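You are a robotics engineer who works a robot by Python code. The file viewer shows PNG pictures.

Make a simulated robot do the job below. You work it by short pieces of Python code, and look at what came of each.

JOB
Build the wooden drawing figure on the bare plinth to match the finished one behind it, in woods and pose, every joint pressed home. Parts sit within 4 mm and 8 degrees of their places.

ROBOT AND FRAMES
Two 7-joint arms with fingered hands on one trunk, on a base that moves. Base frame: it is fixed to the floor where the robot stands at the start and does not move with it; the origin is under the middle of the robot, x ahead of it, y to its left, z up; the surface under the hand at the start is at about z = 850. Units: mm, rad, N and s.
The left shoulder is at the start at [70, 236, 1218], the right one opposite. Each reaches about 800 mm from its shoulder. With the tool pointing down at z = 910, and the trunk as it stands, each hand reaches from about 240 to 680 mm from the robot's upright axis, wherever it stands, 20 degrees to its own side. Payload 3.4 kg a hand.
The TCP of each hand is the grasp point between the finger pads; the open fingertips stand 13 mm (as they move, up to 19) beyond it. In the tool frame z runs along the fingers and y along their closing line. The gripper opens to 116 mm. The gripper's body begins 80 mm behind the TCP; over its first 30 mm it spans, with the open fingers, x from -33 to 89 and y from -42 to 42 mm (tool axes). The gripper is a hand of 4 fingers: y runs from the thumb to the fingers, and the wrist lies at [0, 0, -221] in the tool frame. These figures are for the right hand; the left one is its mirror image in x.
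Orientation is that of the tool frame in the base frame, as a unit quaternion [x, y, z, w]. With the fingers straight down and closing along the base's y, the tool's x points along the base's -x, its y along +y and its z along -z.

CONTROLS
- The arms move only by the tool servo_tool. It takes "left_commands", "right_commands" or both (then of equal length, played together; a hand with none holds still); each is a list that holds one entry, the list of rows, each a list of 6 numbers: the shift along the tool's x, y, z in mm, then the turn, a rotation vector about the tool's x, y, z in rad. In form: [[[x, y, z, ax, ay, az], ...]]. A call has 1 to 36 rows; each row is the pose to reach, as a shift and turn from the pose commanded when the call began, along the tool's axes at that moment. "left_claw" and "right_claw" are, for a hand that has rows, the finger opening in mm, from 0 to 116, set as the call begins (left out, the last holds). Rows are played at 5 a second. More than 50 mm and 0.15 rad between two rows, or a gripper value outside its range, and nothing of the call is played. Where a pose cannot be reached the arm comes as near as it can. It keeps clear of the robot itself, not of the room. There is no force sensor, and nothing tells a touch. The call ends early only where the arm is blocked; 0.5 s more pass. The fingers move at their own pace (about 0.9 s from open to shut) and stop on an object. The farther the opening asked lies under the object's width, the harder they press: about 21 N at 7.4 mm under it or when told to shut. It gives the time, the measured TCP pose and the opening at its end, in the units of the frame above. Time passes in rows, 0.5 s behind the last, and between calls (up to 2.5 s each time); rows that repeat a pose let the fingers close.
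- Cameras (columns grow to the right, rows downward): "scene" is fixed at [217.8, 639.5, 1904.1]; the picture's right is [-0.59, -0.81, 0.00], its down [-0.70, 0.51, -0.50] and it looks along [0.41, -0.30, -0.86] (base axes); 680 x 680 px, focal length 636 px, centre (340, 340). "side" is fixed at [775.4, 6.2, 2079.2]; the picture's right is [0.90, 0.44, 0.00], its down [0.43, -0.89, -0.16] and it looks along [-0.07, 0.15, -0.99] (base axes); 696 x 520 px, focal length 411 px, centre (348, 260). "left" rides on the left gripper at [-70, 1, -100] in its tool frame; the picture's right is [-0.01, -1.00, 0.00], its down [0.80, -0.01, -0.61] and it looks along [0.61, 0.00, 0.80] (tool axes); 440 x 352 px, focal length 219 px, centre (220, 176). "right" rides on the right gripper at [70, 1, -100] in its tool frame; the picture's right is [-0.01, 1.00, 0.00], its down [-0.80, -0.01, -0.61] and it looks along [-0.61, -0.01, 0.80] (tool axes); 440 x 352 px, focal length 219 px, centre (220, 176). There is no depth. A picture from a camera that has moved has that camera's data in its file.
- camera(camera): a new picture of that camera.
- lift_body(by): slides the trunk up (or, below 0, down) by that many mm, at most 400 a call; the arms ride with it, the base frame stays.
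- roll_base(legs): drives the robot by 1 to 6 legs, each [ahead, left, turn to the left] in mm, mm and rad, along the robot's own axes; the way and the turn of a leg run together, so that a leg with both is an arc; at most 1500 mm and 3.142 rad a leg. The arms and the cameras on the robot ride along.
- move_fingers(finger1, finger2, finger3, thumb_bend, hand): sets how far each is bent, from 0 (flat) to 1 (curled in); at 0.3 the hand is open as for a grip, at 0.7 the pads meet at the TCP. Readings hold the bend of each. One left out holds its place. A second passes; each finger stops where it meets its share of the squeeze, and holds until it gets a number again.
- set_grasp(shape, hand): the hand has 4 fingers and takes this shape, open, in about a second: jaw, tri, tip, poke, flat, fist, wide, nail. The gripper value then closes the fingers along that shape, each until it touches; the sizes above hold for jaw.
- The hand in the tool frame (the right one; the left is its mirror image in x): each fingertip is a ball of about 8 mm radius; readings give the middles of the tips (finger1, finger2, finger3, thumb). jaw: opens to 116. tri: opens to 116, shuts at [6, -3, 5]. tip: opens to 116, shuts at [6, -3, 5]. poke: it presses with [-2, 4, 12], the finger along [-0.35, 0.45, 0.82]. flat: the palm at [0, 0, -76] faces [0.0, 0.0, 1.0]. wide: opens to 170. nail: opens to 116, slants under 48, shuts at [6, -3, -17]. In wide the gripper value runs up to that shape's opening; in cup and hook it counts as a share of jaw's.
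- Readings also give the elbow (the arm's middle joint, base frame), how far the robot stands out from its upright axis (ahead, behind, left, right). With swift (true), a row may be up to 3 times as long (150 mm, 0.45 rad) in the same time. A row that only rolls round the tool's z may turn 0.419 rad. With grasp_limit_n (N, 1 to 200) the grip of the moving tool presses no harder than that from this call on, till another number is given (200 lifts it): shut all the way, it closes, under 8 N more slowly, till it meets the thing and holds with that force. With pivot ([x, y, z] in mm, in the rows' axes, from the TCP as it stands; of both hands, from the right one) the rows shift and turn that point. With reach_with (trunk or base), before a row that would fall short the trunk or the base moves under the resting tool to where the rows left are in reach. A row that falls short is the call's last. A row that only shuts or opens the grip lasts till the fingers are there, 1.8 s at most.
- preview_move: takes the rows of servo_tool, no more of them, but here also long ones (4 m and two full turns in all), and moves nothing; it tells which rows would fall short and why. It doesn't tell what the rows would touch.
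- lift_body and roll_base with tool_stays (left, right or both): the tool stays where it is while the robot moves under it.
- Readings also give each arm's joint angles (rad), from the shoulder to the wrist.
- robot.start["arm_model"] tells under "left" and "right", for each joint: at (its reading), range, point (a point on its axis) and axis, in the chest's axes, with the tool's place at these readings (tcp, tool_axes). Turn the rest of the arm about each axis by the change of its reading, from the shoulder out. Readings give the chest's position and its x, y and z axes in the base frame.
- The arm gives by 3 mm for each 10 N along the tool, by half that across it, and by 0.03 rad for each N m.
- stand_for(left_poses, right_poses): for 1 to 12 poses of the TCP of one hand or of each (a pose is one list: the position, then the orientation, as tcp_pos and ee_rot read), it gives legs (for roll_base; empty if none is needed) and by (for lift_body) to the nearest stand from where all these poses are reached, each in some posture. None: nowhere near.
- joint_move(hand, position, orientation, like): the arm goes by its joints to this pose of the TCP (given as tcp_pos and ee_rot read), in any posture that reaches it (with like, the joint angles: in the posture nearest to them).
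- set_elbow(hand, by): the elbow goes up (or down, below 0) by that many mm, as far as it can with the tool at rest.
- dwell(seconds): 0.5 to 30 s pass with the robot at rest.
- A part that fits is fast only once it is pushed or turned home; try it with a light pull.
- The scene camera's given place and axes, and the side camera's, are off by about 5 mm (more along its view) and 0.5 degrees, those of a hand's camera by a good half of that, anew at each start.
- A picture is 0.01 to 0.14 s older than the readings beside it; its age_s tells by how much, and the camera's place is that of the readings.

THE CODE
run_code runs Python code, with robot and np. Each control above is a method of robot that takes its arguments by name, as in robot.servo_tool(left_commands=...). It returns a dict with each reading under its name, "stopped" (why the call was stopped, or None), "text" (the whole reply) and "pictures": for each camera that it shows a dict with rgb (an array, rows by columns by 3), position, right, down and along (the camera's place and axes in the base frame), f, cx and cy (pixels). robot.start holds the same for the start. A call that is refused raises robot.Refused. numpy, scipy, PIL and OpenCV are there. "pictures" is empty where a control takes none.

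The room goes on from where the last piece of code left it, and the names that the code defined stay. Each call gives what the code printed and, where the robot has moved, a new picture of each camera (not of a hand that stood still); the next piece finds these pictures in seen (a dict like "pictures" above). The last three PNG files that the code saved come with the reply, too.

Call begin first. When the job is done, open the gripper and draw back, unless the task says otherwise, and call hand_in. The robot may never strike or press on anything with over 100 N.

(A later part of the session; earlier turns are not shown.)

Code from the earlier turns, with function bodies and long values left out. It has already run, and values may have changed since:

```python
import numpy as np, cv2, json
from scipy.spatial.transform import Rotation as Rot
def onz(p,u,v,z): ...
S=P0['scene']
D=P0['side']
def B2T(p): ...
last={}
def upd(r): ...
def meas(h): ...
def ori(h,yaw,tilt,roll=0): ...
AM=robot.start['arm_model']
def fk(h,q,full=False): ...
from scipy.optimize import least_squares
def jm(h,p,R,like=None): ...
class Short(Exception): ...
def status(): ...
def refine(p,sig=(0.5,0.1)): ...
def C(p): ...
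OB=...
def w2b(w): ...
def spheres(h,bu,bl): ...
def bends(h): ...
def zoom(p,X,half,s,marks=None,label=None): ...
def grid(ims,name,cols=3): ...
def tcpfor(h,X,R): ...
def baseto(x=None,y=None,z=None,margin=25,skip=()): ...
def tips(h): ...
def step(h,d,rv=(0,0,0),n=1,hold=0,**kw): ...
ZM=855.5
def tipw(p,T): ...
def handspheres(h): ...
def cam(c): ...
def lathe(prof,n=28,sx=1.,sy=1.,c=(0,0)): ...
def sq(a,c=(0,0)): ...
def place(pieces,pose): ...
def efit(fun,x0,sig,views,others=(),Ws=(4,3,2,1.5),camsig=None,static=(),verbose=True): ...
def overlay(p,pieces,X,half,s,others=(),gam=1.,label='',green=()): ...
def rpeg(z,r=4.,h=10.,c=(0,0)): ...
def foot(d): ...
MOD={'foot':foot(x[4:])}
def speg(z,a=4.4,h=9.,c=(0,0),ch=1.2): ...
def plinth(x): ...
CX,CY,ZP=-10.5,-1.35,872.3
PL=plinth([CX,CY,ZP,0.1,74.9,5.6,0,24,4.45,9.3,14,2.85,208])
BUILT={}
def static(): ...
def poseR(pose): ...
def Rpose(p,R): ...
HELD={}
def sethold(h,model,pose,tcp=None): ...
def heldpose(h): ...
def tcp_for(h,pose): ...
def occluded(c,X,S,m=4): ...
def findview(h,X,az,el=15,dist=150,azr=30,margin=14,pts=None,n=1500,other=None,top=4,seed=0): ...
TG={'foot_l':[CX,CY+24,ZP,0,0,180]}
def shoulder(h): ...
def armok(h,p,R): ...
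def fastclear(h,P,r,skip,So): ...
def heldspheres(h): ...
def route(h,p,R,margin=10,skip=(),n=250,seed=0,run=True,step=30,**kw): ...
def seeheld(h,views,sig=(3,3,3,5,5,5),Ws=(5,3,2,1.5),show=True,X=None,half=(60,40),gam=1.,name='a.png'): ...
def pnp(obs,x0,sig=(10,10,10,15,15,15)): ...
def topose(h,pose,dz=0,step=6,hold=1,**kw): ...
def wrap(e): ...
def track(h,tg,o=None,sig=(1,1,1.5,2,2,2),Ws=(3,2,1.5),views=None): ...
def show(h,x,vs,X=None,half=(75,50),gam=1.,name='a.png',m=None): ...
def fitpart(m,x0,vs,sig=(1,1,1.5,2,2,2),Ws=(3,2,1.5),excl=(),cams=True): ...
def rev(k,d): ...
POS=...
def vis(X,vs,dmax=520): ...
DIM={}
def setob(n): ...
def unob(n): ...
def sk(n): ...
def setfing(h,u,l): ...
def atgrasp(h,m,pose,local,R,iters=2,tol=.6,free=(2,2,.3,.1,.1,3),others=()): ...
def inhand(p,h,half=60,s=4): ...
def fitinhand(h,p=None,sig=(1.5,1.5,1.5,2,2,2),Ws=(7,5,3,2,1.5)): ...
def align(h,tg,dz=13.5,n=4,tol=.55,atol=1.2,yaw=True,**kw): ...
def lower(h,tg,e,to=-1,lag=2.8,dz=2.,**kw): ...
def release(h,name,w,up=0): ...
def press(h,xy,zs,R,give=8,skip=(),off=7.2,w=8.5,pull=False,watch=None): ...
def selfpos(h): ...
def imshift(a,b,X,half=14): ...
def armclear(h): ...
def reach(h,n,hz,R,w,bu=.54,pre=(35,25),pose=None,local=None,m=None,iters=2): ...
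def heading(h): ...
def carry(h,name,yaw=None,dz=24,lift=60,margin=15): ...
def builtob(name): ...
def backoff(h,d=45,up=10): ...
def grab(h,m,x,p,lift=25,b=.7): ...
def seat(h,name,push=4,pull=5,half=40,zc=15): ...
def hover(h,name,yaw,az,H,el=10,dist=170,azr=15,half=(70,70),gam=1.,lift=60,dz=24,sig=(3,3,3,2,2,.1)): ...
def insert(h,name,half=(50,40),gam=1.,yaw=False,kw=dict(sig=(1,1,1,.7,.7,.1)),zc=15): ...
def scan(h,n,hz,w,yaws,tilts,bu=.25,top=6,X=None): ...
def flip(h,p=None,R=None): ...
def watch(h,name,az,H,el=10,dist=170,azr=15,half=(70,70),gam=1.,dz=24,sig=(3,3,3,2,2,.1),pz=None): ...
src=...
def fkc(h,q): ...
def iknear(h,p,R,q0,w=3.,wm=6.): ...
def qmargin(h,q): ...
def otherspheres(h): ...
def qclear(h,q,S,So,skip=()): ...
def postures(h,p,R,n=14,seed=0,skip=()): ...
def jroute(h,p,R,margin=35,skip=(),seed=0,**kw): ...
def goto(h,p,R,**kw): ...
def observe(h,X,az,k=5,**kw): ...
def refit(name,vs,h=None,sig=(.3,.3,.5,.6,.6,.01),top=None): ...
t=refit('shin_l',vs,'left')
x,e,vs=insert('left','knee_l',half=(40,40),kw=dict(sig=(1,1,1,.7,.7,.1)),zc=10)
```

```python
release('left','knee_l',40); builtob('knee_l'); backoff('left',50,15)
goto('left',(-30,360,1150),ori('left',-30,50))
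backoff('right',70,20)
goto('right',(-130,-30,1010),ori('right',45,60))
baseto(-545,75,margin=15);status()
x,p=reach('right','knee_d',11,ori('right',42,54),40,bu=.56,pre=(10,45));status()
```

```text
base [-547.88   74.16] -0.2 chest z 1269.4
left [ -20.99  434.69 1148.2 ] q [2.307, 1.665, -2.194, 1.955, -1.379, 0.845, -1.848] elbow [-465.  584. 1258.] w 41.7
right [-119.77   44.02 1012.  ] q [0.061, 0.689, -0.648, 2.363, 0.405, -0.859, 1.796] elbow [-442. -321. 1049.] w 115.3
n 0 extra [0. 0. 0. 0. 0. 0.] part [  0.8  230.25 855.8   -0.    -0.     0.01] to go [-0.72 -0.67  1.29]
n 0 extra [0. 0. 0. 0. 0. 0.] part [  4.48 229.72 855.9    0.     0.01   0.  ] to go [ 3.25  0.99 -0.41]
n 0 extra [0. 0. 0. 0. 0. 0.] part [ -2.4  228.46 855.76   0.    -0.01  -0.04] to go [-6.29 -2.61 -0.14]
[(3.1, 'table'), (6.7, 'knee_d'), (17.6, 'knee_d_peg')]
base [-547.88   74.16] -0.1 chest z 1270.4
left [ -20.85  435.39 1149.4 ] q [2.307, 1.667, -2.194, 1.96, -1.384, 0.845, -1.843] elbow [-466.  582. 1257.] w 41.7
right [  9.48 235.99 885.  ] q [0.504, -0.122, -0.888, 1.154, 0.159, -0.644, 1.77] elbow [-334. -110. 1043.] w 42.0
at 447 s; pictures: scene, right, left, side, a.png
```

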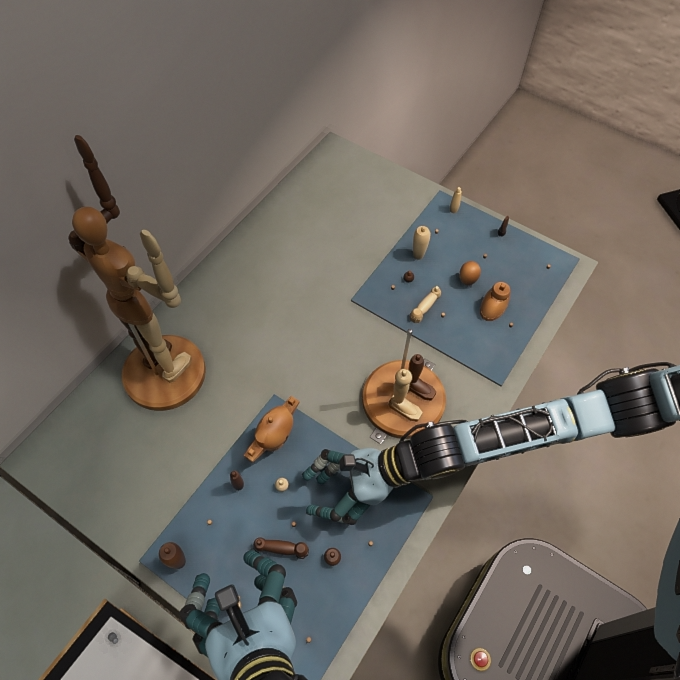

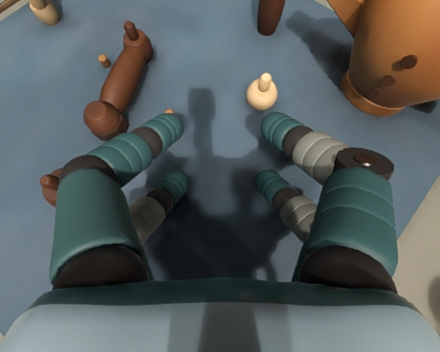

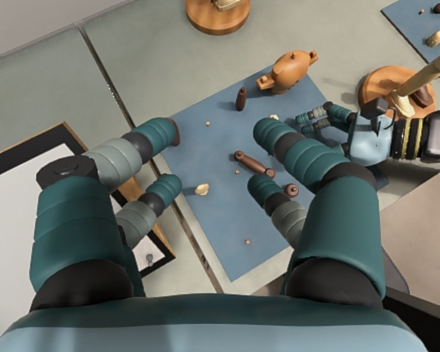

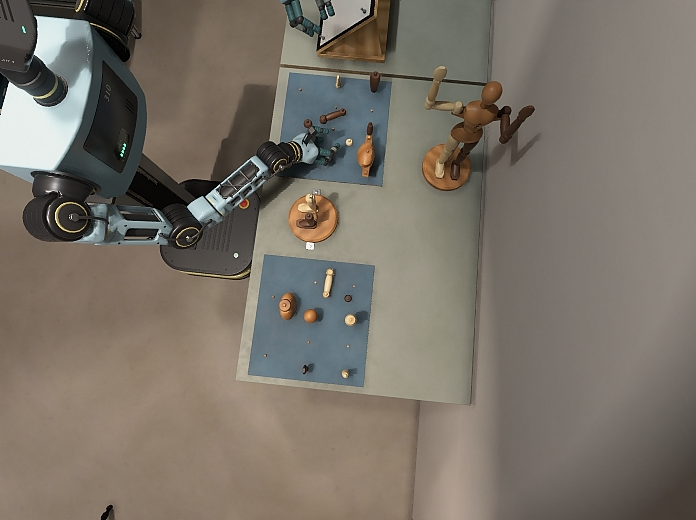

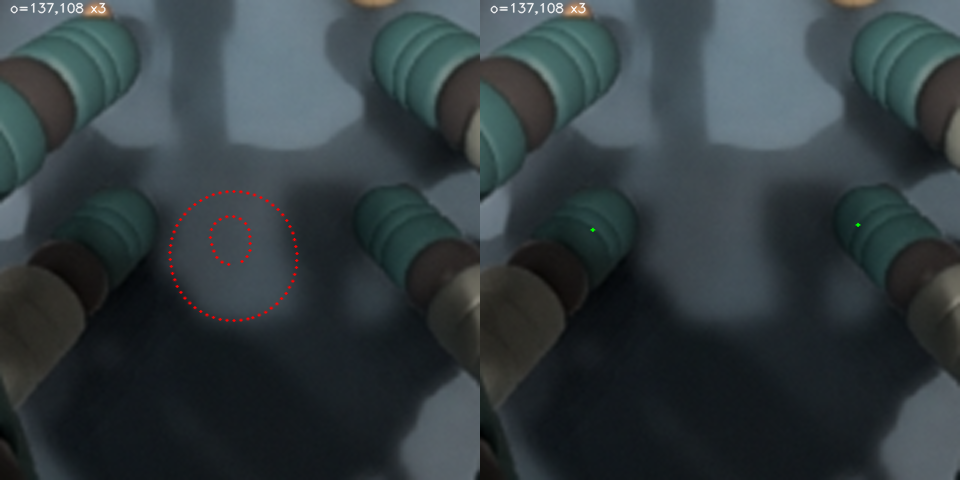

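```python
step('right',(0,0,90),n=6)
a=cam('right');print(refine(a));b=cam('left');refine(b);s_=cam('scene')
X=onz(C(s_),333,557,866);print(X)
grid([zoom(a,X,45,5),zoom(b,X,25,9),zoom(s_,(-40,240,866),75,3)],'a.png');status()
```

```text
43
[-51.65 299.41 866.  ]
base [-547.88   74.16] -0.1 chest z 1268.4
left [ -20.88  435.29 1149.5 ] q [2.307, 1.667, -2.192, 1.96, -1.382, 0.848, -1.843] elbow [-468.  582. 1254.] w 41.7
right [  9.82 236.61 974.1 ] q [0.559, -0.103, -0.855, 1.408, 0.195, -0.92, 1.78] elbow [-320. -116. 1048.] w 42.0
at 449 s; pictures: scene, right, side, a.png
```

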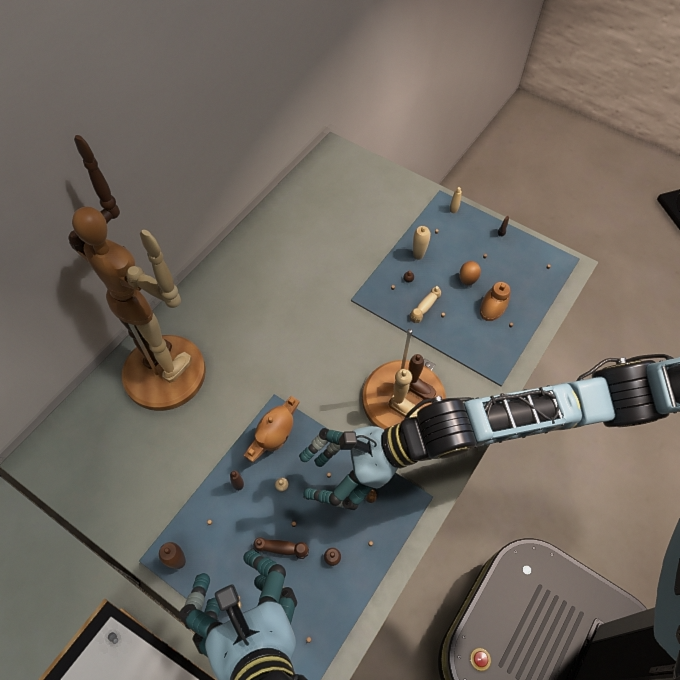

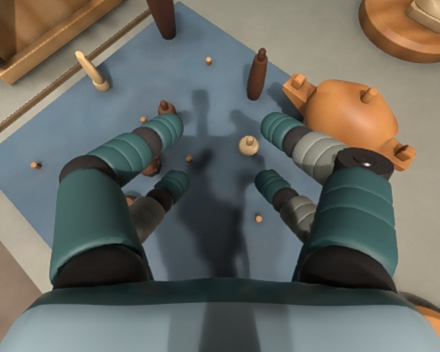

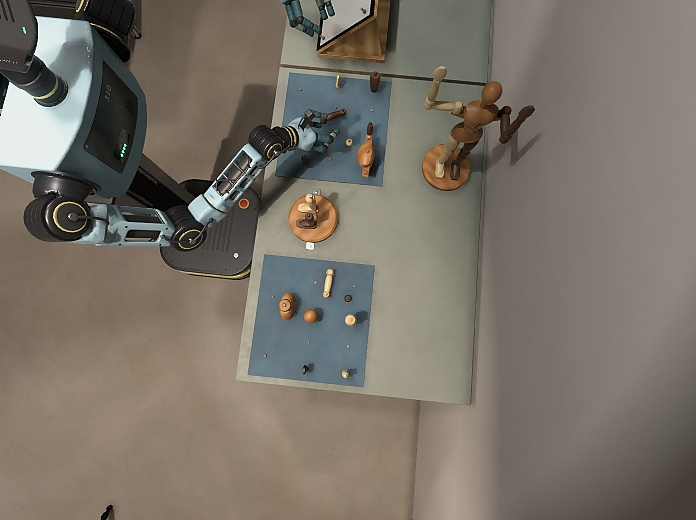

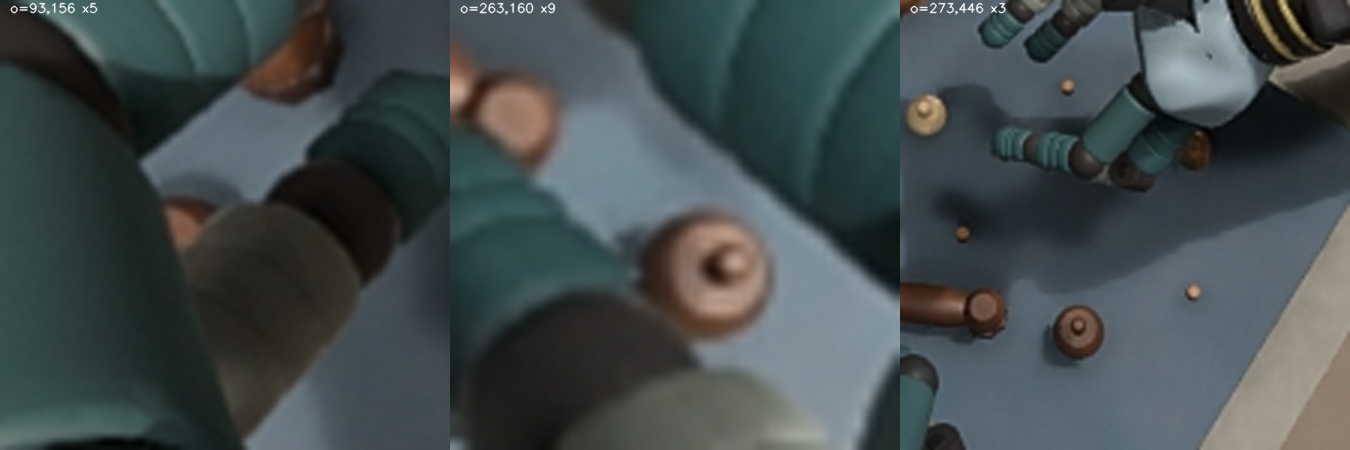

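```python
s3=open('lib3.py').read()
s3=s3.replace("    for i in range(n):\n        sc=","    for i in range(0 if skip else n):\n        sc=")
s3=s3.replace("need=min(margin,c0-.5+.25*max(0,np.linalg.norm(a-p0)-3),c1-.5+.25*max(0,np.linalg.norm(a-p)-3))","need=min(margin,c0-1.5,c1-1.5) if skip else min(margin,c0-.5+.25*max(0,np.linalg.norm(a-p0)-3),c1-.5+.25*max(0,np.linalg.norm(a-p)-3))")
s3=s3.replace("        if run:\n","        if run:\n            if len(w)>1: print('  via',[a.round() for a,b in w[:-1]])\n")
open('lib3.py','w').write(s3);exec(s3)
x=efit(lambda x:place(MOD['knee'],x),[-51.6,299.4,ZM+.3,0,0,0],[5,5,.2,.1,.1,.1],[b],Ws=(4,3,2,1.5))
POS['knee_d']=x[:2];setob('knee_d')
OB['uarm_d']=((-17,320,868),(40,348,868),14);OB['uarm_d_top']=((-17,320,868),(-17,320,872),14)
scan('right','knee_d',11,38,range(0,106,15),(40,50,60),bu=.58,top=14)
scan('left','knee_d',11,38,range(-90,46,15),(40,50,60),bu=.58,top=8)
```

```text
fit [-48.61 296.17 855.8   -0.     0.     0.  ] sd [0.66 0.58 0.2  0.1  0.1  0.1 ] n/med [(14, 0.2)]
(17.9, 30, 60, 'uarm_d_top', 530) (17.5, 45, 60, 'uarm_d_top', 521) (12.8, 30, 50, 'uarm_d_top', 536) (12.4, 45, 50, 'uarm_d_top', 528) (12.2, 15, 60, 'uarm_d_top', 553) (11.9, 60, 60, 'uarm_d_top', 527) (8.0, 30, 40, 'uarm_d_top', 551) (8.0, 0, 60, 'uarm_d_top', 587) (7.8, 75, 60, 'uarm_d_top', 547) (7.5, 45, 40, 'uarm_d_top', 544) (6.6, 15, 50, 'uarm_d_top', 556) (6.3, 60, 50, 'uarm_d_top', 533) (2.5, 0, 50, 'uarm_d_top', 585) (2.4, 75, 50, 'uarm_d_top', 550)
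(17.9, 30, 60, 'uarm_d_top', 399) (17.5, 45, 60, 'uarm_d_top', 431) (12.8, 30, 50, 'uarm_d_top', 392) (12.4, 45, 50, 'uarm_d_top', 420) (12.2, 15, 60, 'uarm_d_top', 377) (8.0, 30, 40, 'uarm_d_top', 394) (8.0, 0, 60, 'uarm_d_top', 368) (7.5, 45, 40, 'uarm_d_top', 417)
at 449 s; pictures: none, as the robot has not moved
```

```python
def reach(h,n,hz,R,w,bu=.54,pre=(35,25),pose=None,local=None,m=None,iters=1,free=(1,1,.3,.1,.1,1)):
    m=m or n.split('_')[0]; pose=np.array([*POS[n],ZM+.3,0,0,0]) if pose is None else pose; local=(0,0,hz) if local is None else local
    G=lambda x:place([np.array([local],float)],x)[0][0]
    X=G(pose); setfing(h,bu,w2b(w))
    hd=R[:,2].copy();hd[2]=0;hd/=max(np.linalg.norm(hd),1e-6)
    goto(h,tcpfor(h,X-hd*pre[0]+[0,0,pre[1]],R),R,margin=12,hold=1)
    p=cam(h); refine(p); x=efit(lambda x:place(MOD[m],x),pose,np.array(free)*[2,2,1,1,1,1],[p],Ws=(5,3,2,1.5)); im0=overlay(p,place(MOD[m],x),X,80,3)
    grid([im0],'a.png')
    if np.abs(x-pose)[:2].max()>4: raise Short('part is not where expected %s'%x)
    X=G(x); route(h,tcpfor(h,X+[0,0,1],R),R,skip=sk(n),step=8,hold=1,margin=6)
    x,p=atgrasp(h,m,x,local,R,iters=iters,free=free,tol=.9)
    print(armclear(h)); t=tipw(p,tips(h))[1:3]
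    grid([im0,overlay(p,place(MOD[m],x),X,80,3,green=[])],'a.png')
    return x,p
x,p=reach('right','knee_d',11,ori('right',38,58),38,bu=.58,pre=(12,40));status()
```

```text
fit [-49.84 291.13 855.8   -0.    -0.    -0.04] sd [0.31 0.24 0.3  0.1  0.1  1.  ] n/med [(35, 0.21)]
Traceback (most recent call last):
  File "code79", line 16, in <module>
    x,p=reach('right','knee_d',11,ori('right',38,58),38,bu=.58,pre=(12,40));status()
        ~~~~~^^^^^^^^^^^^^^^^^^^^^^^^^^^^^^^^^^^^^^^^^^^^^^^^^^^^^^^^^^^^^^
  File "code79", line 10, in reach
    if np.abs(x-pose)[:2].max()>4: raise Short('part is not where expected %s'%x)
                                   ^^^^^^^^^^^^^^^^^^^^^^^^^^^^^^^^^^^^^^^^^^^^^^
Short: part is not where expected [-49.84 291.13 855.8   -0.    -0.    -0.04]
at 451 s; pictures: scene, right, side, a.png
```

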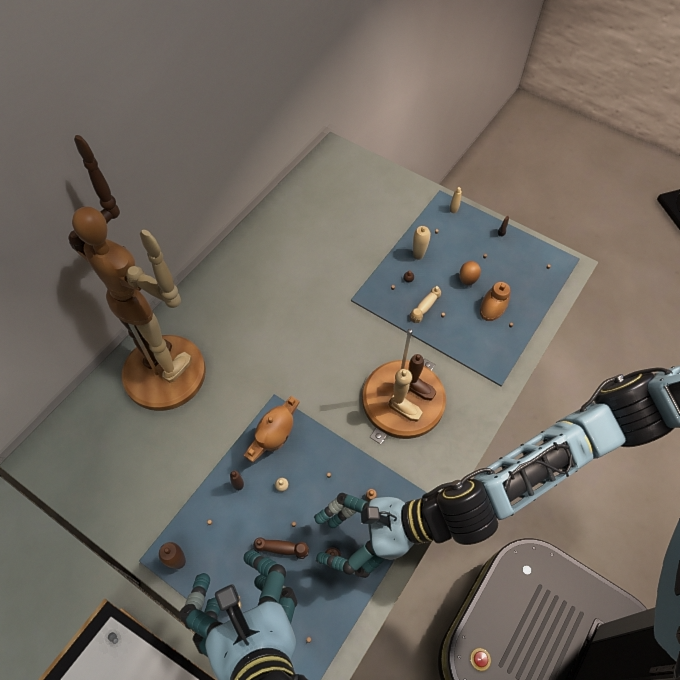

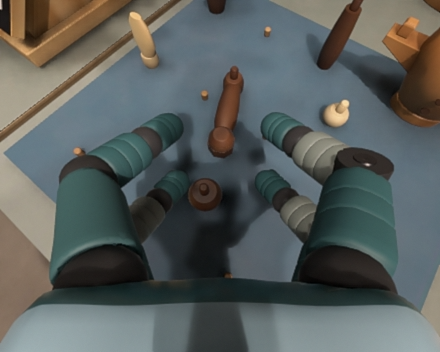

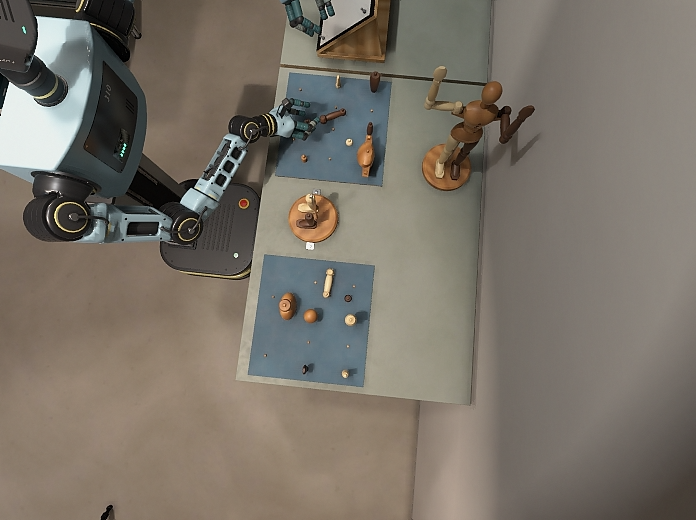

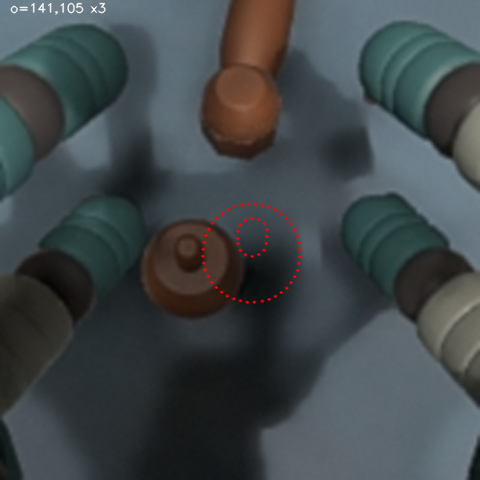

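```python
p=cam('right');refine(p); X=onz(C(p),205.4,194.4,866.2)
x=efit(lambda x:place(MOD['knee'],x),[X[0],X[1],ZM+.3,0,0,0],[2,2,.2,.1,.1,.1],[p],Ws=(3,2,1.5))
POS['knee_d']=x[:2];setob('knee_d')
scan('right','knee_d',11,38,(30,38,45),(58,),bu=.58)
x,p=reach('right','knee_d',11,ori('right',38,58),38,bu=.58,pre=(12,40));status()
```

```text
fit [-63.18 301.1  855.85  -0.     0.03   0.  ] sd [0.09 0.11 0.19 0.1  0.1  0.1 ] n/med [(88, 0.18)]
(21.8, 30, 58, 'uarm_d_top', 527) (18.3, 38, 58, 'uarm_d_top', 519) (15.5, 45, 58, 'uarm_d_top', 516)
fit [-63.48 301.3  855.75  -0.01   0.01   0.05] sd [0.11 0.11 0.28 0.1  0.1  0.97] n/med [(93, 0.12)]
n 20 extra [-0.4  0.6  0.3 -0.1 -0.1 -0.1] part [-63.14 300.18 855.92   0.02   0.01   0.  ] to go [ 1.62 -1.17  2.96]
n 20 extra [-0.1  0.2  0.7 -0.1 -0.1  0. ] part [-63.35 300.9  855.73   0.01   0.01   0.15] to go [-0.36  0.29 -1.15]
[(5.0, 'table'), (6.7, 'knee_d'), (17.2, 'knee_d_peg')]
base [-547.88   74.16] -0.1 chest z 1269.8
left [ -20.97  435.33 1149.5 ] q [2.307, 1.665, -2.192, 1.96, -1.382, 0.848, -1.841] elbow [-468.  582. 1254.] w 41.7
right [-57.84 304.23 887.2 ] q [0.569, -0.175, -1.278, 1.154, -0.237, -0.709, 2.478] elbow [-326.  -89. 1050.] w 42.0
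at 454 s; pictures: scene, right, side, a.png
```

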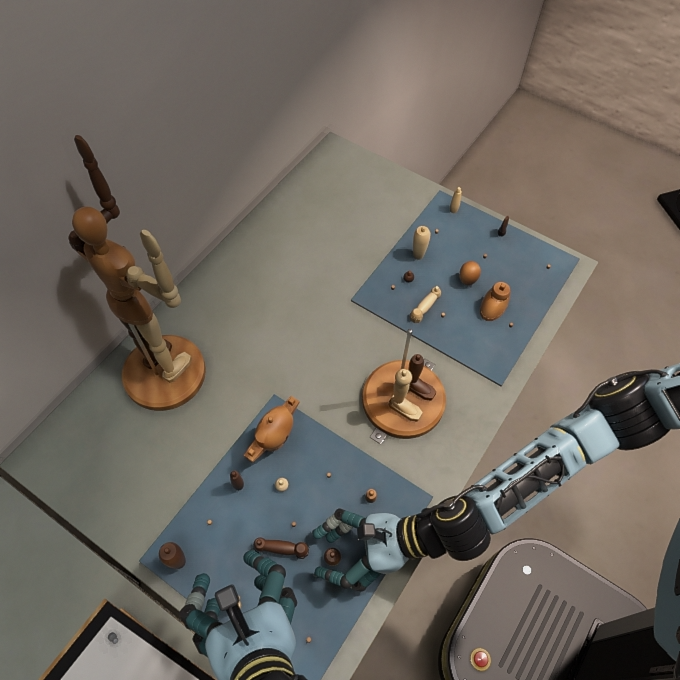

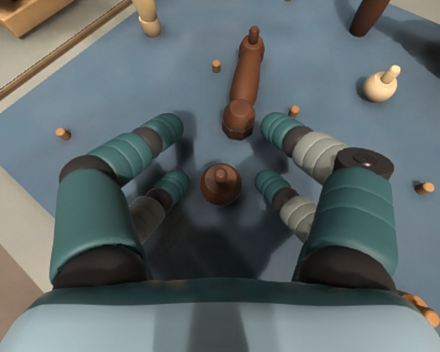

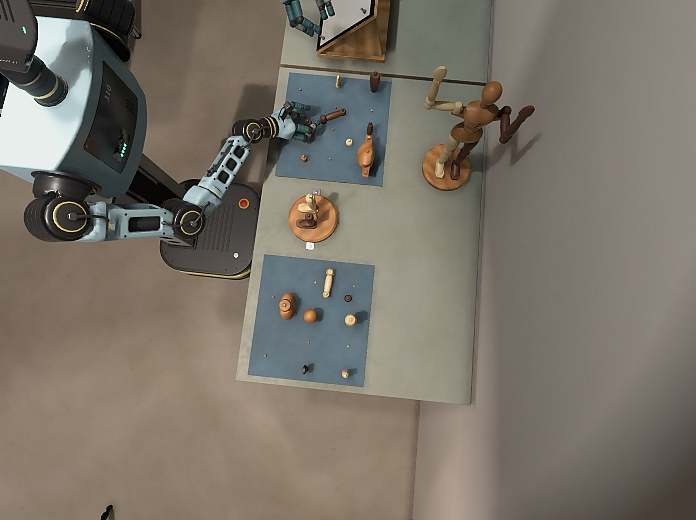

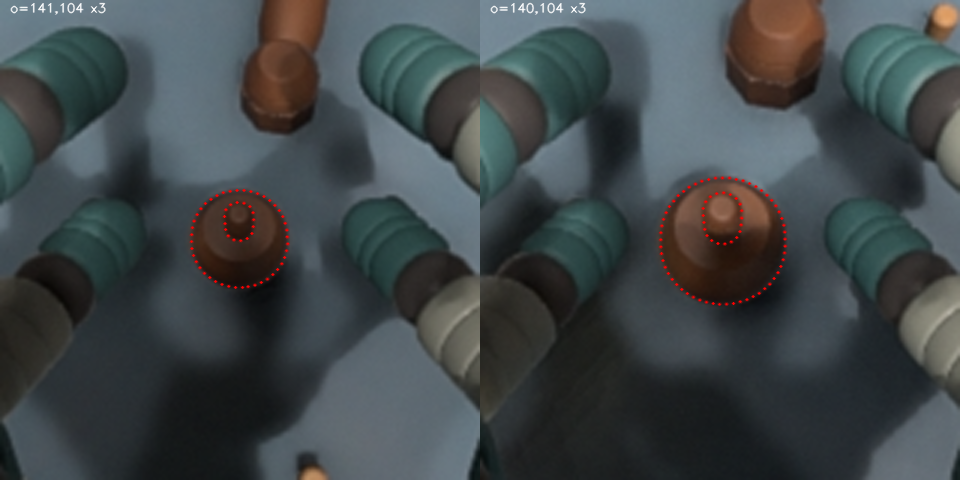

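```python
step('right',(0,0,-.8),hold=1); p=cam('right');refine(p)
a,b=grab('right','knee',x,p,lift=40); unob('knee_d')
c=fitinhand('right',sig=(.7,.7,.7,3,3,.1)); grid([inhand(c,'right',40,5)],'b.png')
step('right',(-20,-20,50),n=3)
goto('right',(-130,30,1020),ori('right',50,58),margin=20)
baseto(-555,0,margin=15)
t=place([np.array([(0,0,DIM['shin'][-3])])],BUILT['shin_d'][1])[0][0]; TG['knee_d'][:3]=list(t)
carry('right','knee_d',62,lift=0)
upd(robot.set_grasp(shape='jaw',hand='left'))
x,e,vs=watch('right','knee_d',-55,20,el=8,dist=160,azr=15,half=(45,45),sig=(3,3,3,1,1,.1),pz=(-5,8,20),gam=.8);status()
```

```text
closed [-18.8  19.2   6.5 -19.4 -19.2   6.8] [0.56, 0.62, 0.62, 0.57]
lifted [-18.8  19.2   6.5 -19.4 -19.2   6.8]
fit [-62.07 301.05 893.98   3.38   2.04   0.13] sd [0.24 0.23 0.51 0.57 0.78 0.1 ] n/med [(87, 0.31)]
in-hand change [ 0.16 -0.45 -0.89  3.36  2.13  0.  ]
  skip [-55.   9. 163.   3.  19.] left hand would fall short: row 6, 7 (row 6: joint 7 at its end (1 is at the sho
  skip [-57.   8. 164.   1.  22.] left hand would fall short: row 7 (row 7: joint 7 at its end (1 is at the should
view [-56.   9. 165.   5.  23.]
hover [-1.34 -3.4  26.97 -2.15  1.66 -0.31]
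base [-556.07   -0.97] -0.3 chest z 1268.8
left [-35.53  25.49 957.4 ] q [0.672, 0.738, -1.47, 1.552, -2.143, -0.592, -1.691] elbow [-346.  397. 1099.] w 115.9
right [  -8.79  -19.47 1029.7 ] q [0.974, 0.789, -1.22, 1.822, 1.276, -0.581, 1.342] elbow [-304. -411. 1161.] w 42.0
at 471 s; pictures: scene, right, left, side, b.png, a.png
```

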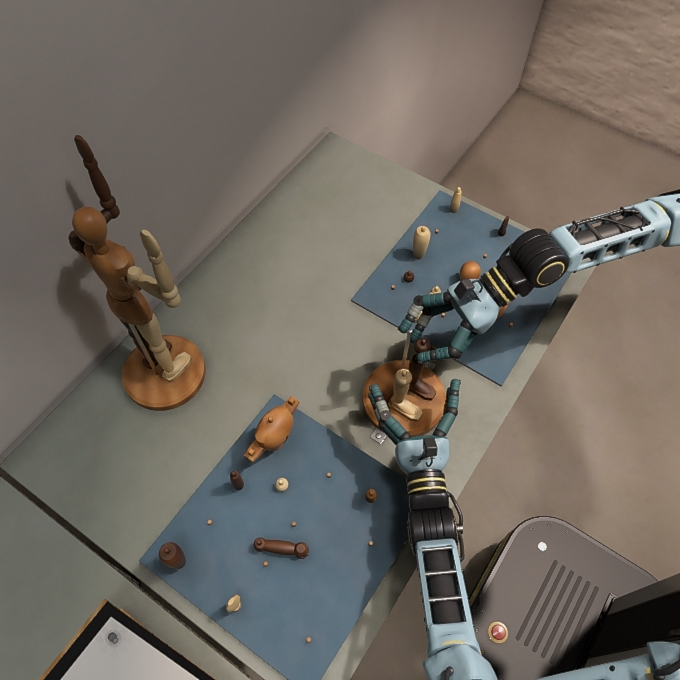

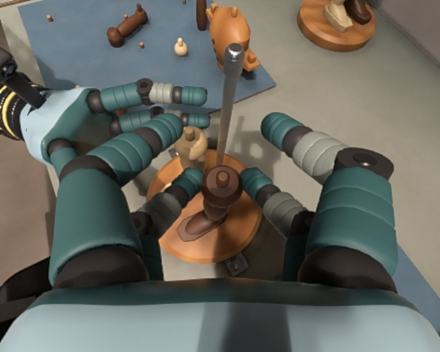

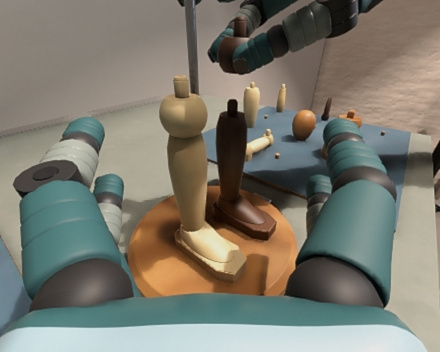

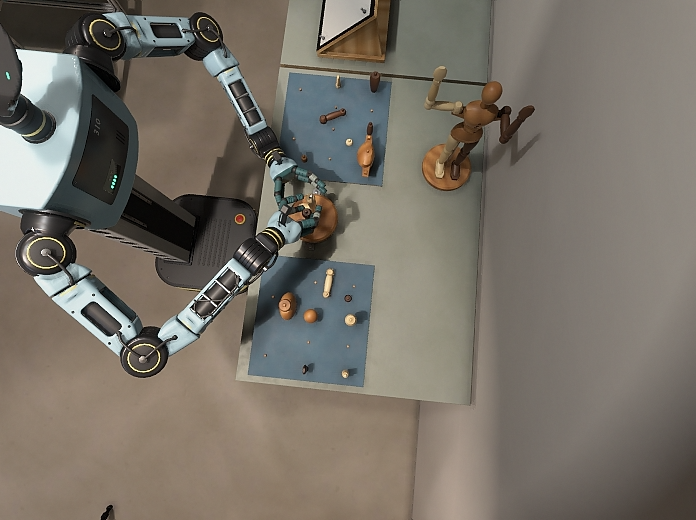

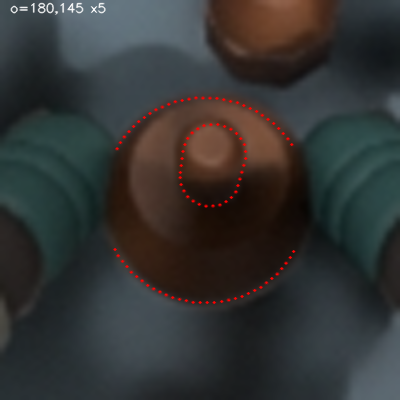

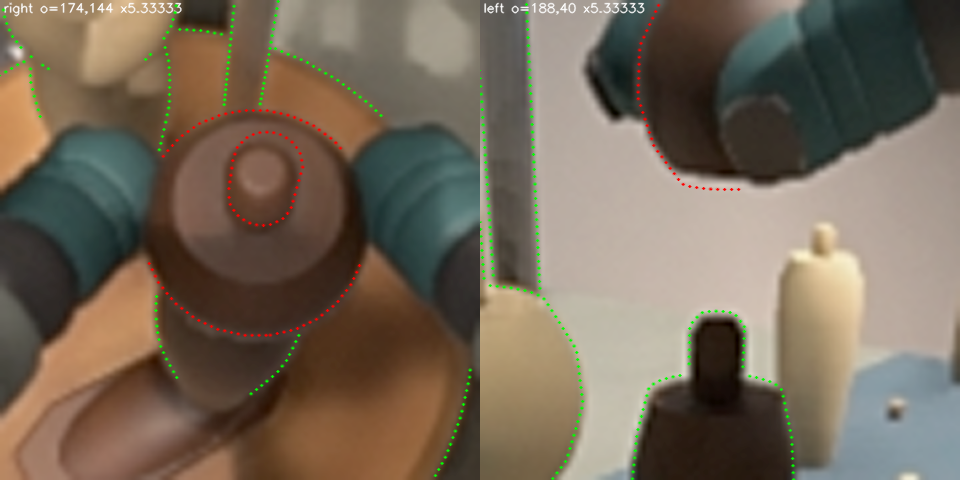

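```python
s1=open('lib1.py').read()
old=s1[s1.index("                if ins.any():"):s1.index("            if 'occ' in q:")]
new='''                if ins.any():
                    E=hull3(ALL[m]); c=q['position']; Dv=X[ins]-c; Lx=np.linalg.norm(Dv,axis=1); Dv=Dv/Lx[:,None]
                    den=Dv@E[:,:3].T; num=-(E[:,:3]@c+E[:,3]-.5)[None]; tt=num/np.where(np.abs(den)<1e-9,1e-9,den)
                    t0=np.where(den<0,tt,-1e9).max(1); t1=np.where(den>0,tt,1e9).min(1)
                    near=np.zeros(len(u),bool); thin=np.ptp(P[:,2])<0 or len(P)==60
                    near[ins]=(t0<t1)&(t0<Lx+(-2.5 if thin else 2.)); ok&=~near
'''
s1=s1.replace(old,new).replace("    info=[]\n","    info=[]; ALL=list(pieces)+list(others)\n").replace("def samples(","_H3={}\ndef hull3(P):\n    k=(len(P),P[0].round(3).tobytes(),P[-1].round(3).tobytes())\n    if k not in _H3:\n        if len(_H3)>400: _H3.clear()\n        _H3[k]=np.unique(ConvexHull(P).equations.round(4),axis=0)\n    return _H3[k]\ndef samples(")
open('lib1.py','w').write(s1); exec(s1)
def rim(z,r,sx=1,sy=1,c=(0,0)): return lathe([(z-.1,r),(z+.05,r)],30,sx,sy,c)
for k in('shin','knee','thigh','elbow','neck','fore'):
    MOD[k]=rev(k,DIM[k])+[rim(DIM[k][-3],DIM[k][-4])]
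x0=heldpose('right'); x0[3:5]=[1.5,-1.5]; x0[2]+=2; x0[3:5]=0
sethold('right','knee',x0)
x,e,vs=track('right',TG['knee_d'],sig=(2,2,2,3,3,.1),Ws=(4,3,2,1.5),views=vs);print(e)
show('right',x,vs,np.array(TG['knee_d'][:3])+[0,0,32],half=(36,36),gam=.7)
```

```text
[-1.2  -3.54 27.75 -0.88 -1.1  -0.31]
at 471 s; pictures: a.png
```

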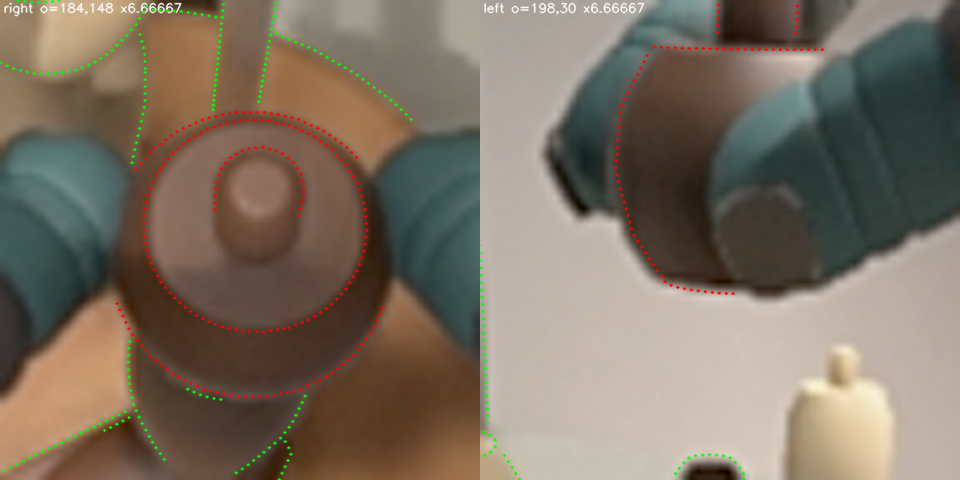

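```python
t=refit('shin_d',vs,'right'); TG['knee_d'][:3]=list(t)
x,e,vs=insert('right','knee_d',half=(40,40),kw=dict(sig=(1,1,1,1,1,.1)),zc=10,gam=.7)
if e[2]<1.5: seat('right','knee_d',push=4.5,pull=4.5,half=32,zc=12)
```

```text
refit shin_d [ 0.02 -0.14 -1.17  0.16  0.18 -0.  ] top [-10.25 -25.7  971.91]
align [-0.11  0.74 13.55  1.95  0.1  -0.04]
align [ 0.82  0.8  14.67 -0.02 -1.2  -0.16]
align [-0.27  0.6  13.84  1.7   1.75 -0.29]
align [ 0.15  0.59 13.81  1.17 -0.98 -0.07]
cmd 11.8 err [ 0.37  0.43 12.44  1.35 -1.27 -0.08]
cmd 9.8 err [-0.69  0.11 10.55  1.67 -0.98 -0.22]
cmd 7.8 err [-0.57  0.12  7.64  4.04 -0.57 -0.08]
cmd 5.8 err [-0.64  0.38  6.48  6.12 -1.25 -0.23]
cmd 3.8 err [-0.02  0.78  4.55  5.72 -2.03 -0.23]
cmd 1.8 err [ 0.5   1.32  1.61  6.92 -2.76 -0.08]
cmd -0.2 err [ 0.44  1.32  0.72  6.6  -1.72 -0.23]
cmd -1.0 err [ 0.    1.22  0.04  6.15 -1.1  -0.24]
seat (cmd,meas) [(-2.2, -2.8), (-4.5, -5.2), (0.0, -4.3), (2.2, -3.7), (4.5, -1.1), (1.8, -1.1)]
at 485 s; pictures: scene, right, side, b.png, c.png
```

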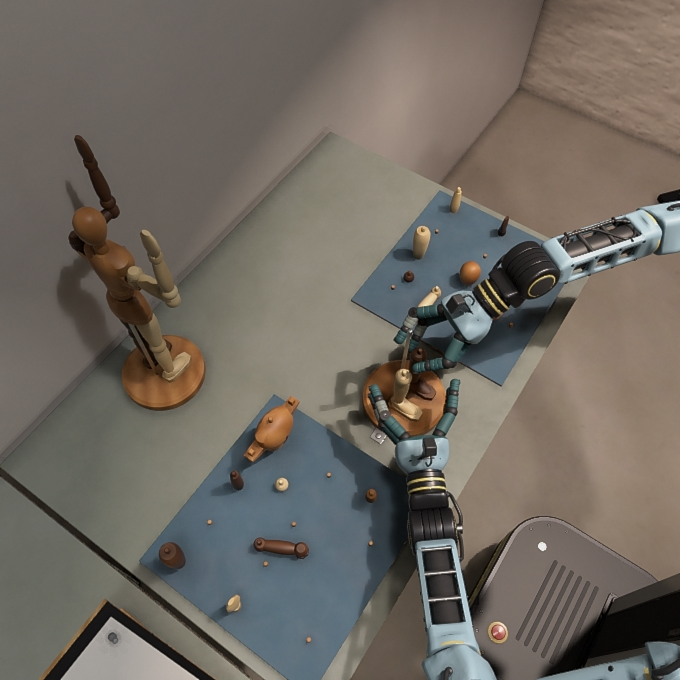

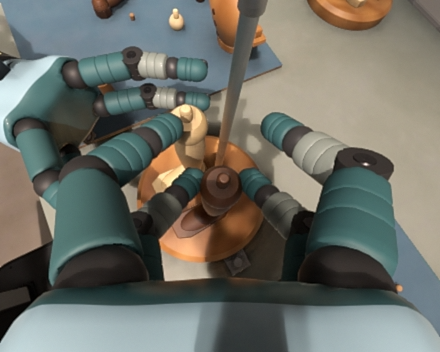

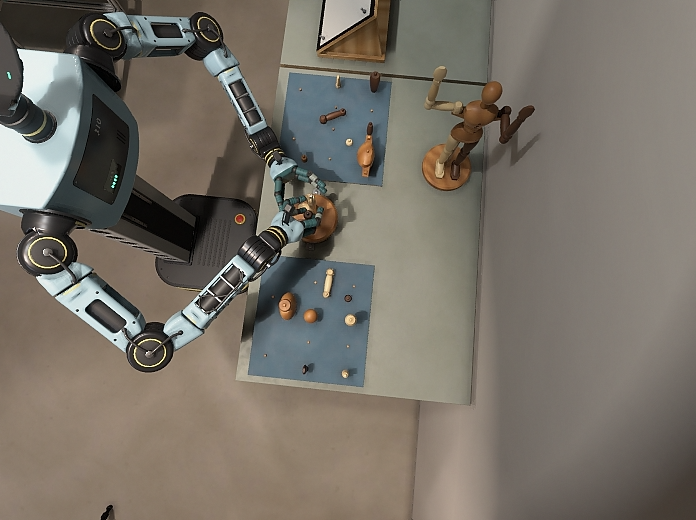

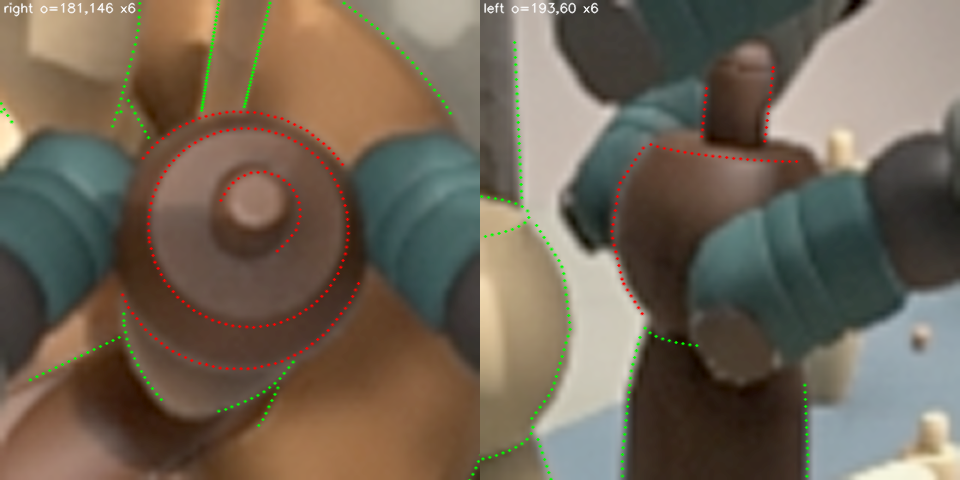

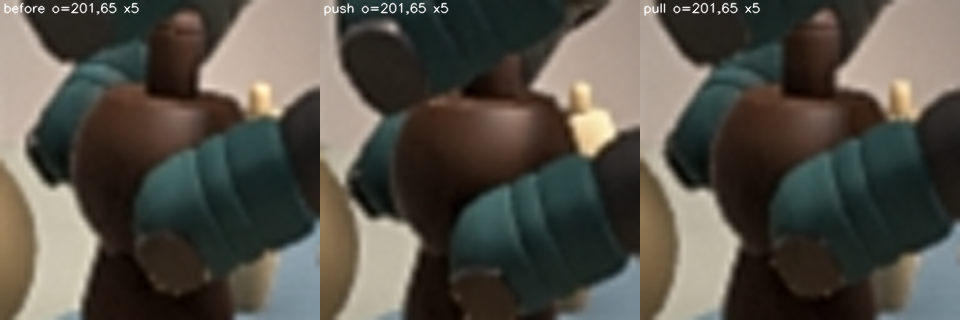

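```python
release('right','knee_d',40); builtob('knee_d'); backoff('right',55,5)
upd(robot.set_grasp(shape='jaw',hand='right'))
X=np.array([CX,CY,985.]); observe('right',X,25,el=12,dist=170,azr=12)
vs=[cam('left'),cam('right')]
for p in vs: p['extra']=np.zeros(6)
efit(lambda x:[],[0],[1],vs,static=static(),camsig=(.8,.12),Ws=(4,2.5,1.5),verbose=False)
tl=refit('knee_l',vs,sig=(.5,.5,.7,3,3,.01));td=refit('knee_d',vs,sig=(.5,.5,.7,3,3,.01))
grid([overlay(p,[],X,60,5,green=static(),gam=.8) for p in vs],'a.png')
```

```text
via [array([ -44.,  -63., 1025.]), array([-111.,  -70.,  988.]), array([-125.,  -52.,  968.])]
view [ 25.  15. 218.   9.  23.]
refit knee_l [-0.74  0.45 -0.06  0.76  2.45  0.  ] top [-10.55  22.98 992.69]
refit knee_d [-0.62  0.3  -0.02  0.53  1.2  -0.  ] top [-10.43 -25.59 992.38]
at 492 s; pictures: scene, right, side, a.png
```

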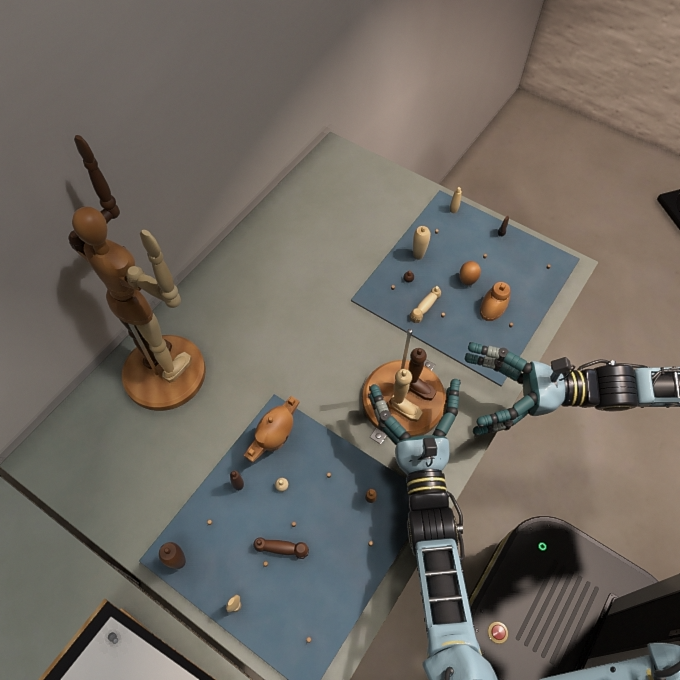

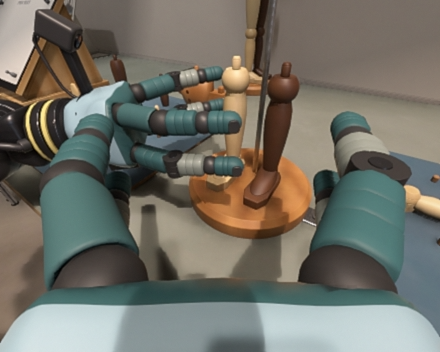

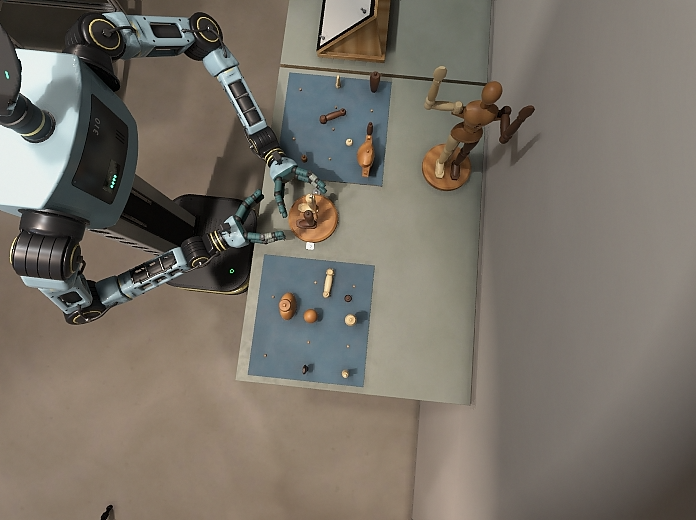

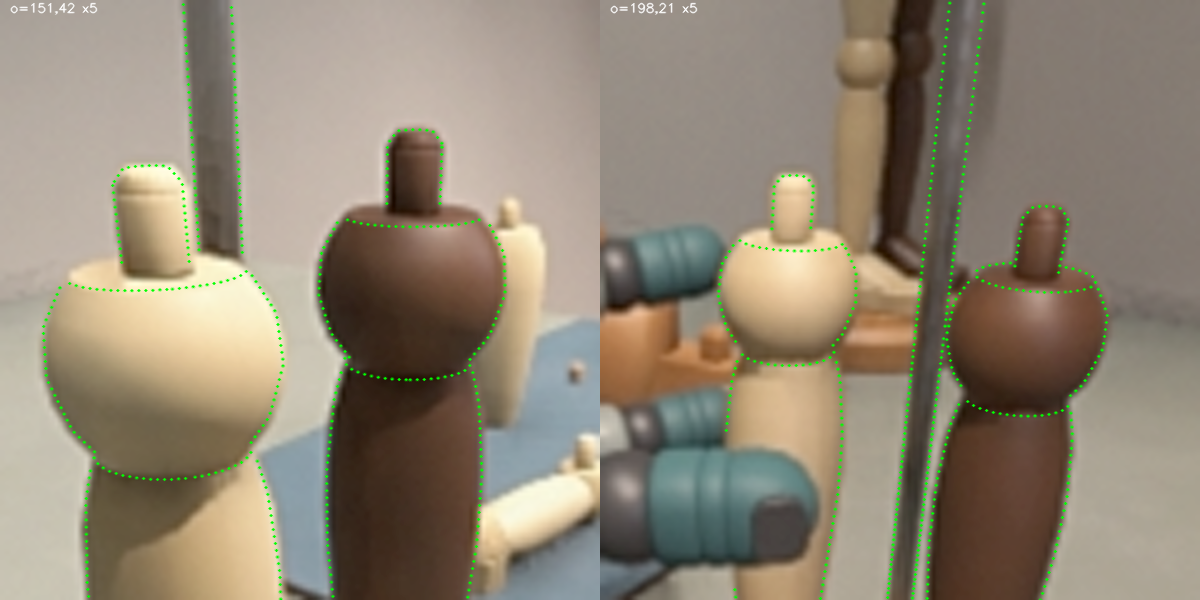

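```python
for s,n in((1,'l'),(-1,'d')):
    BUILT['shin_'+n]=('shin',np.array([CX,CY+s*24.1,896.8,0,0,0])); BUILT['knee_'+n]=('knee',np.array([CX,CY+s*24.1,972.1,0,0,0])); TG['thigh_'+n]=[CX,CY+s*24.1,992.5,0,0,0]
print(B2T(onz(S,665,205,0)),B2T(onz(D,107,507,0)),B2T(onz(D,107,507,1000)))
backoff('left',60,30)
goto('right',(-100,-330,1150),ori('right',30,50))
goto('left',(-130,60,1130),ori('left',-35,60))
scan('left','thigh_l',58,48,range(-60,1,15),(55,60,66),bu=.5,top=12)
scan('right','thigh_d',58,48,range(0,76,15),(55,60,66),bu=.5,top=12)
```

```text
[ -272.12 -1684.7      0.  ] [ -902.99 -1255.6      0.  ] [-406.64 -805.22 1000.  ]
  straight: no clear route
Traceback (most recent call last):
  File "code85", line 6, in <module>
    goto('right',(-100,-330,1150),ori('right',30,50))
    ~~~~^^^^^^^^^^^^^^^^^^^^^^^^^^^^^^^^^^^^^^^^^^^^^
Short: no joint route
at 493 s; pictures: scene, left, side
```

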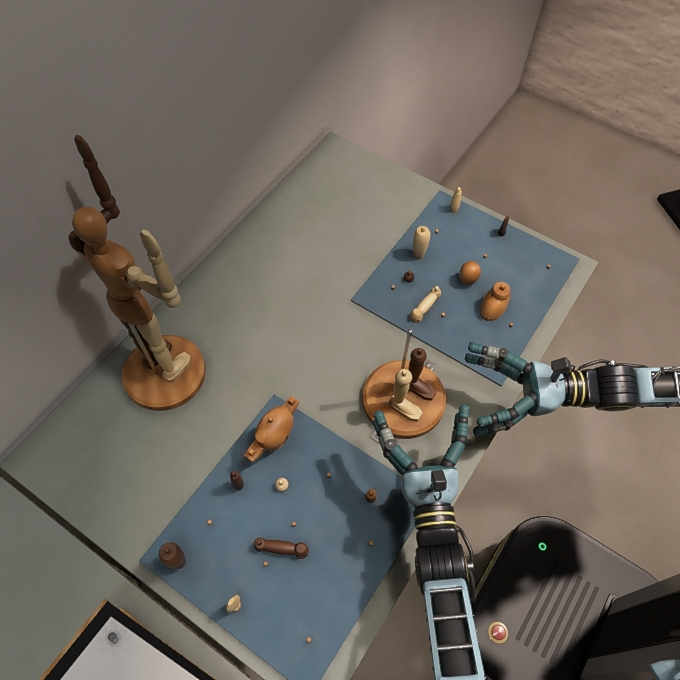

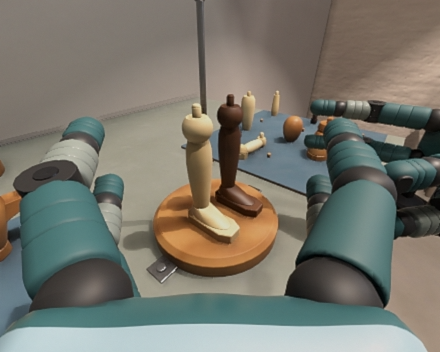

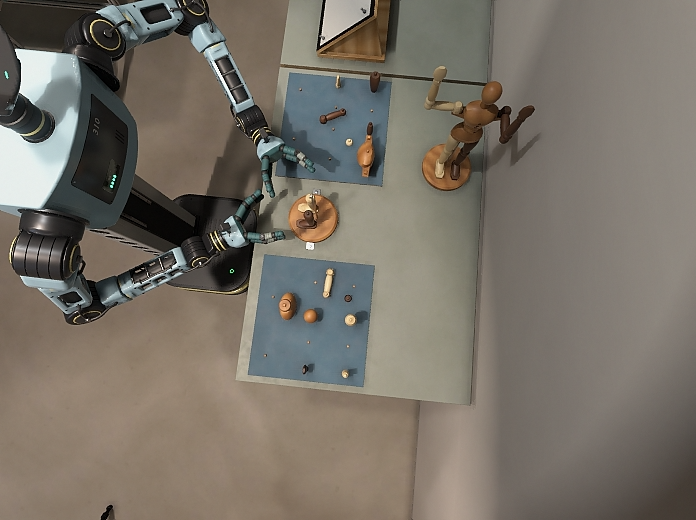

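```python
s3=open('lib3.py').read()
s3=s3.replace("    cands.sort(key=","""    def bow(w):
        out=[];sh=shoulder(h);moved=False
        for a,b in mkrows(p0,R0,w,50,.25)[:-1]:
            v=a-221*b[:,2]-sh; d=np.linalg.norm(v)
            if d<280: a=a+v/d*(280-d); moved=True
            out.append((a,b))
        return out+[w[-1]] if moved else w
    if not skip: cands=[bow(w) for w in cands]
    cands.sort(key=""").replace("for a in w[:-1]: w2+=[a,a]","for a in w[:-1]: w2+=[a,a] if len(w)<5 else [a]").replace("if len(w)>1: print('  via',[a.round() for a,b in w[:-1]])","if 1<len(w)<5: print('  via',[a.round() for a,b in w[:-1]])")
open('lib3.py','w').write(s3);exec(s3)
goto('right',(-80,-330,1130),ori('right',30,50))
goto('left',(-110,60,1120),ori('left',-35,55))
scan('left','thigh_l',58,48,range(-60,1,15),(55,60,66),bu=.5,top=12)
scan('right','thigh_d',58,48,range(0,76,15),(55,60,66),bu=.5,top=12);status()
```

```text
(39.4, -30, 55, 'head', 683) (34.4, -45, 55, 'head', 680) (33.9, -30, 60, 'head', 677) (31.6, -60, 55, 'head', 691) (30.6, -45, 60, 'head', 674) (29.0, -60, 60, 'head', 686) (27.5, -15, 55, 'pelvis2', 699) (27.3, -30, 66, 'head', 672) (26.6, 0, 55, 'pelvis2', 728) (26.1, -45, 66, 'head', 669) (25.9, -60, 66, 'head', 682) (17.1, -15, 60, 'pelvis2', 694)
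(38.1, 75, 55, 'hand_l', 801) (33.1, 60, 55, 'hand_l', 783) (32.2, 75, 60, 'fore_d_peg', 795) (32.2, 45, 60, 'hand_l', 771) (30.7, 60, 60, 'hand_l', 776) (30.1, 45, 55, 'easel2', 778) (29.7, 30, 60, 'easel2', 781) (28.1, 45, 66, 'hand_l', 765) (28.0, 60, 66, 'hand_l', 771) (28.0, 30, 55, 'easel2', 788) (25.6, 30, 66, 'hand_l', 776) (22.4, 75, 66, 'fore_d_peg', 792)
base [-556.07   -0.97] -0.3 chest z 1269.2
left [-109.01   60.43 1119.  ] q [2.382, 0.812, -2.45, 2.51, 0.48, -0.667, -3.007] elbow [-327.  418. 1401.] w 115.7
right [ -82.12 -330.87 1126.5 ] q [-0.78, 1.253, 0.894, 2.224, 1.557, -0.902, 1.426] elbow [-518. -504. 1210.] w 116.0
at 500 s; pictures: scene, right, left, side
```

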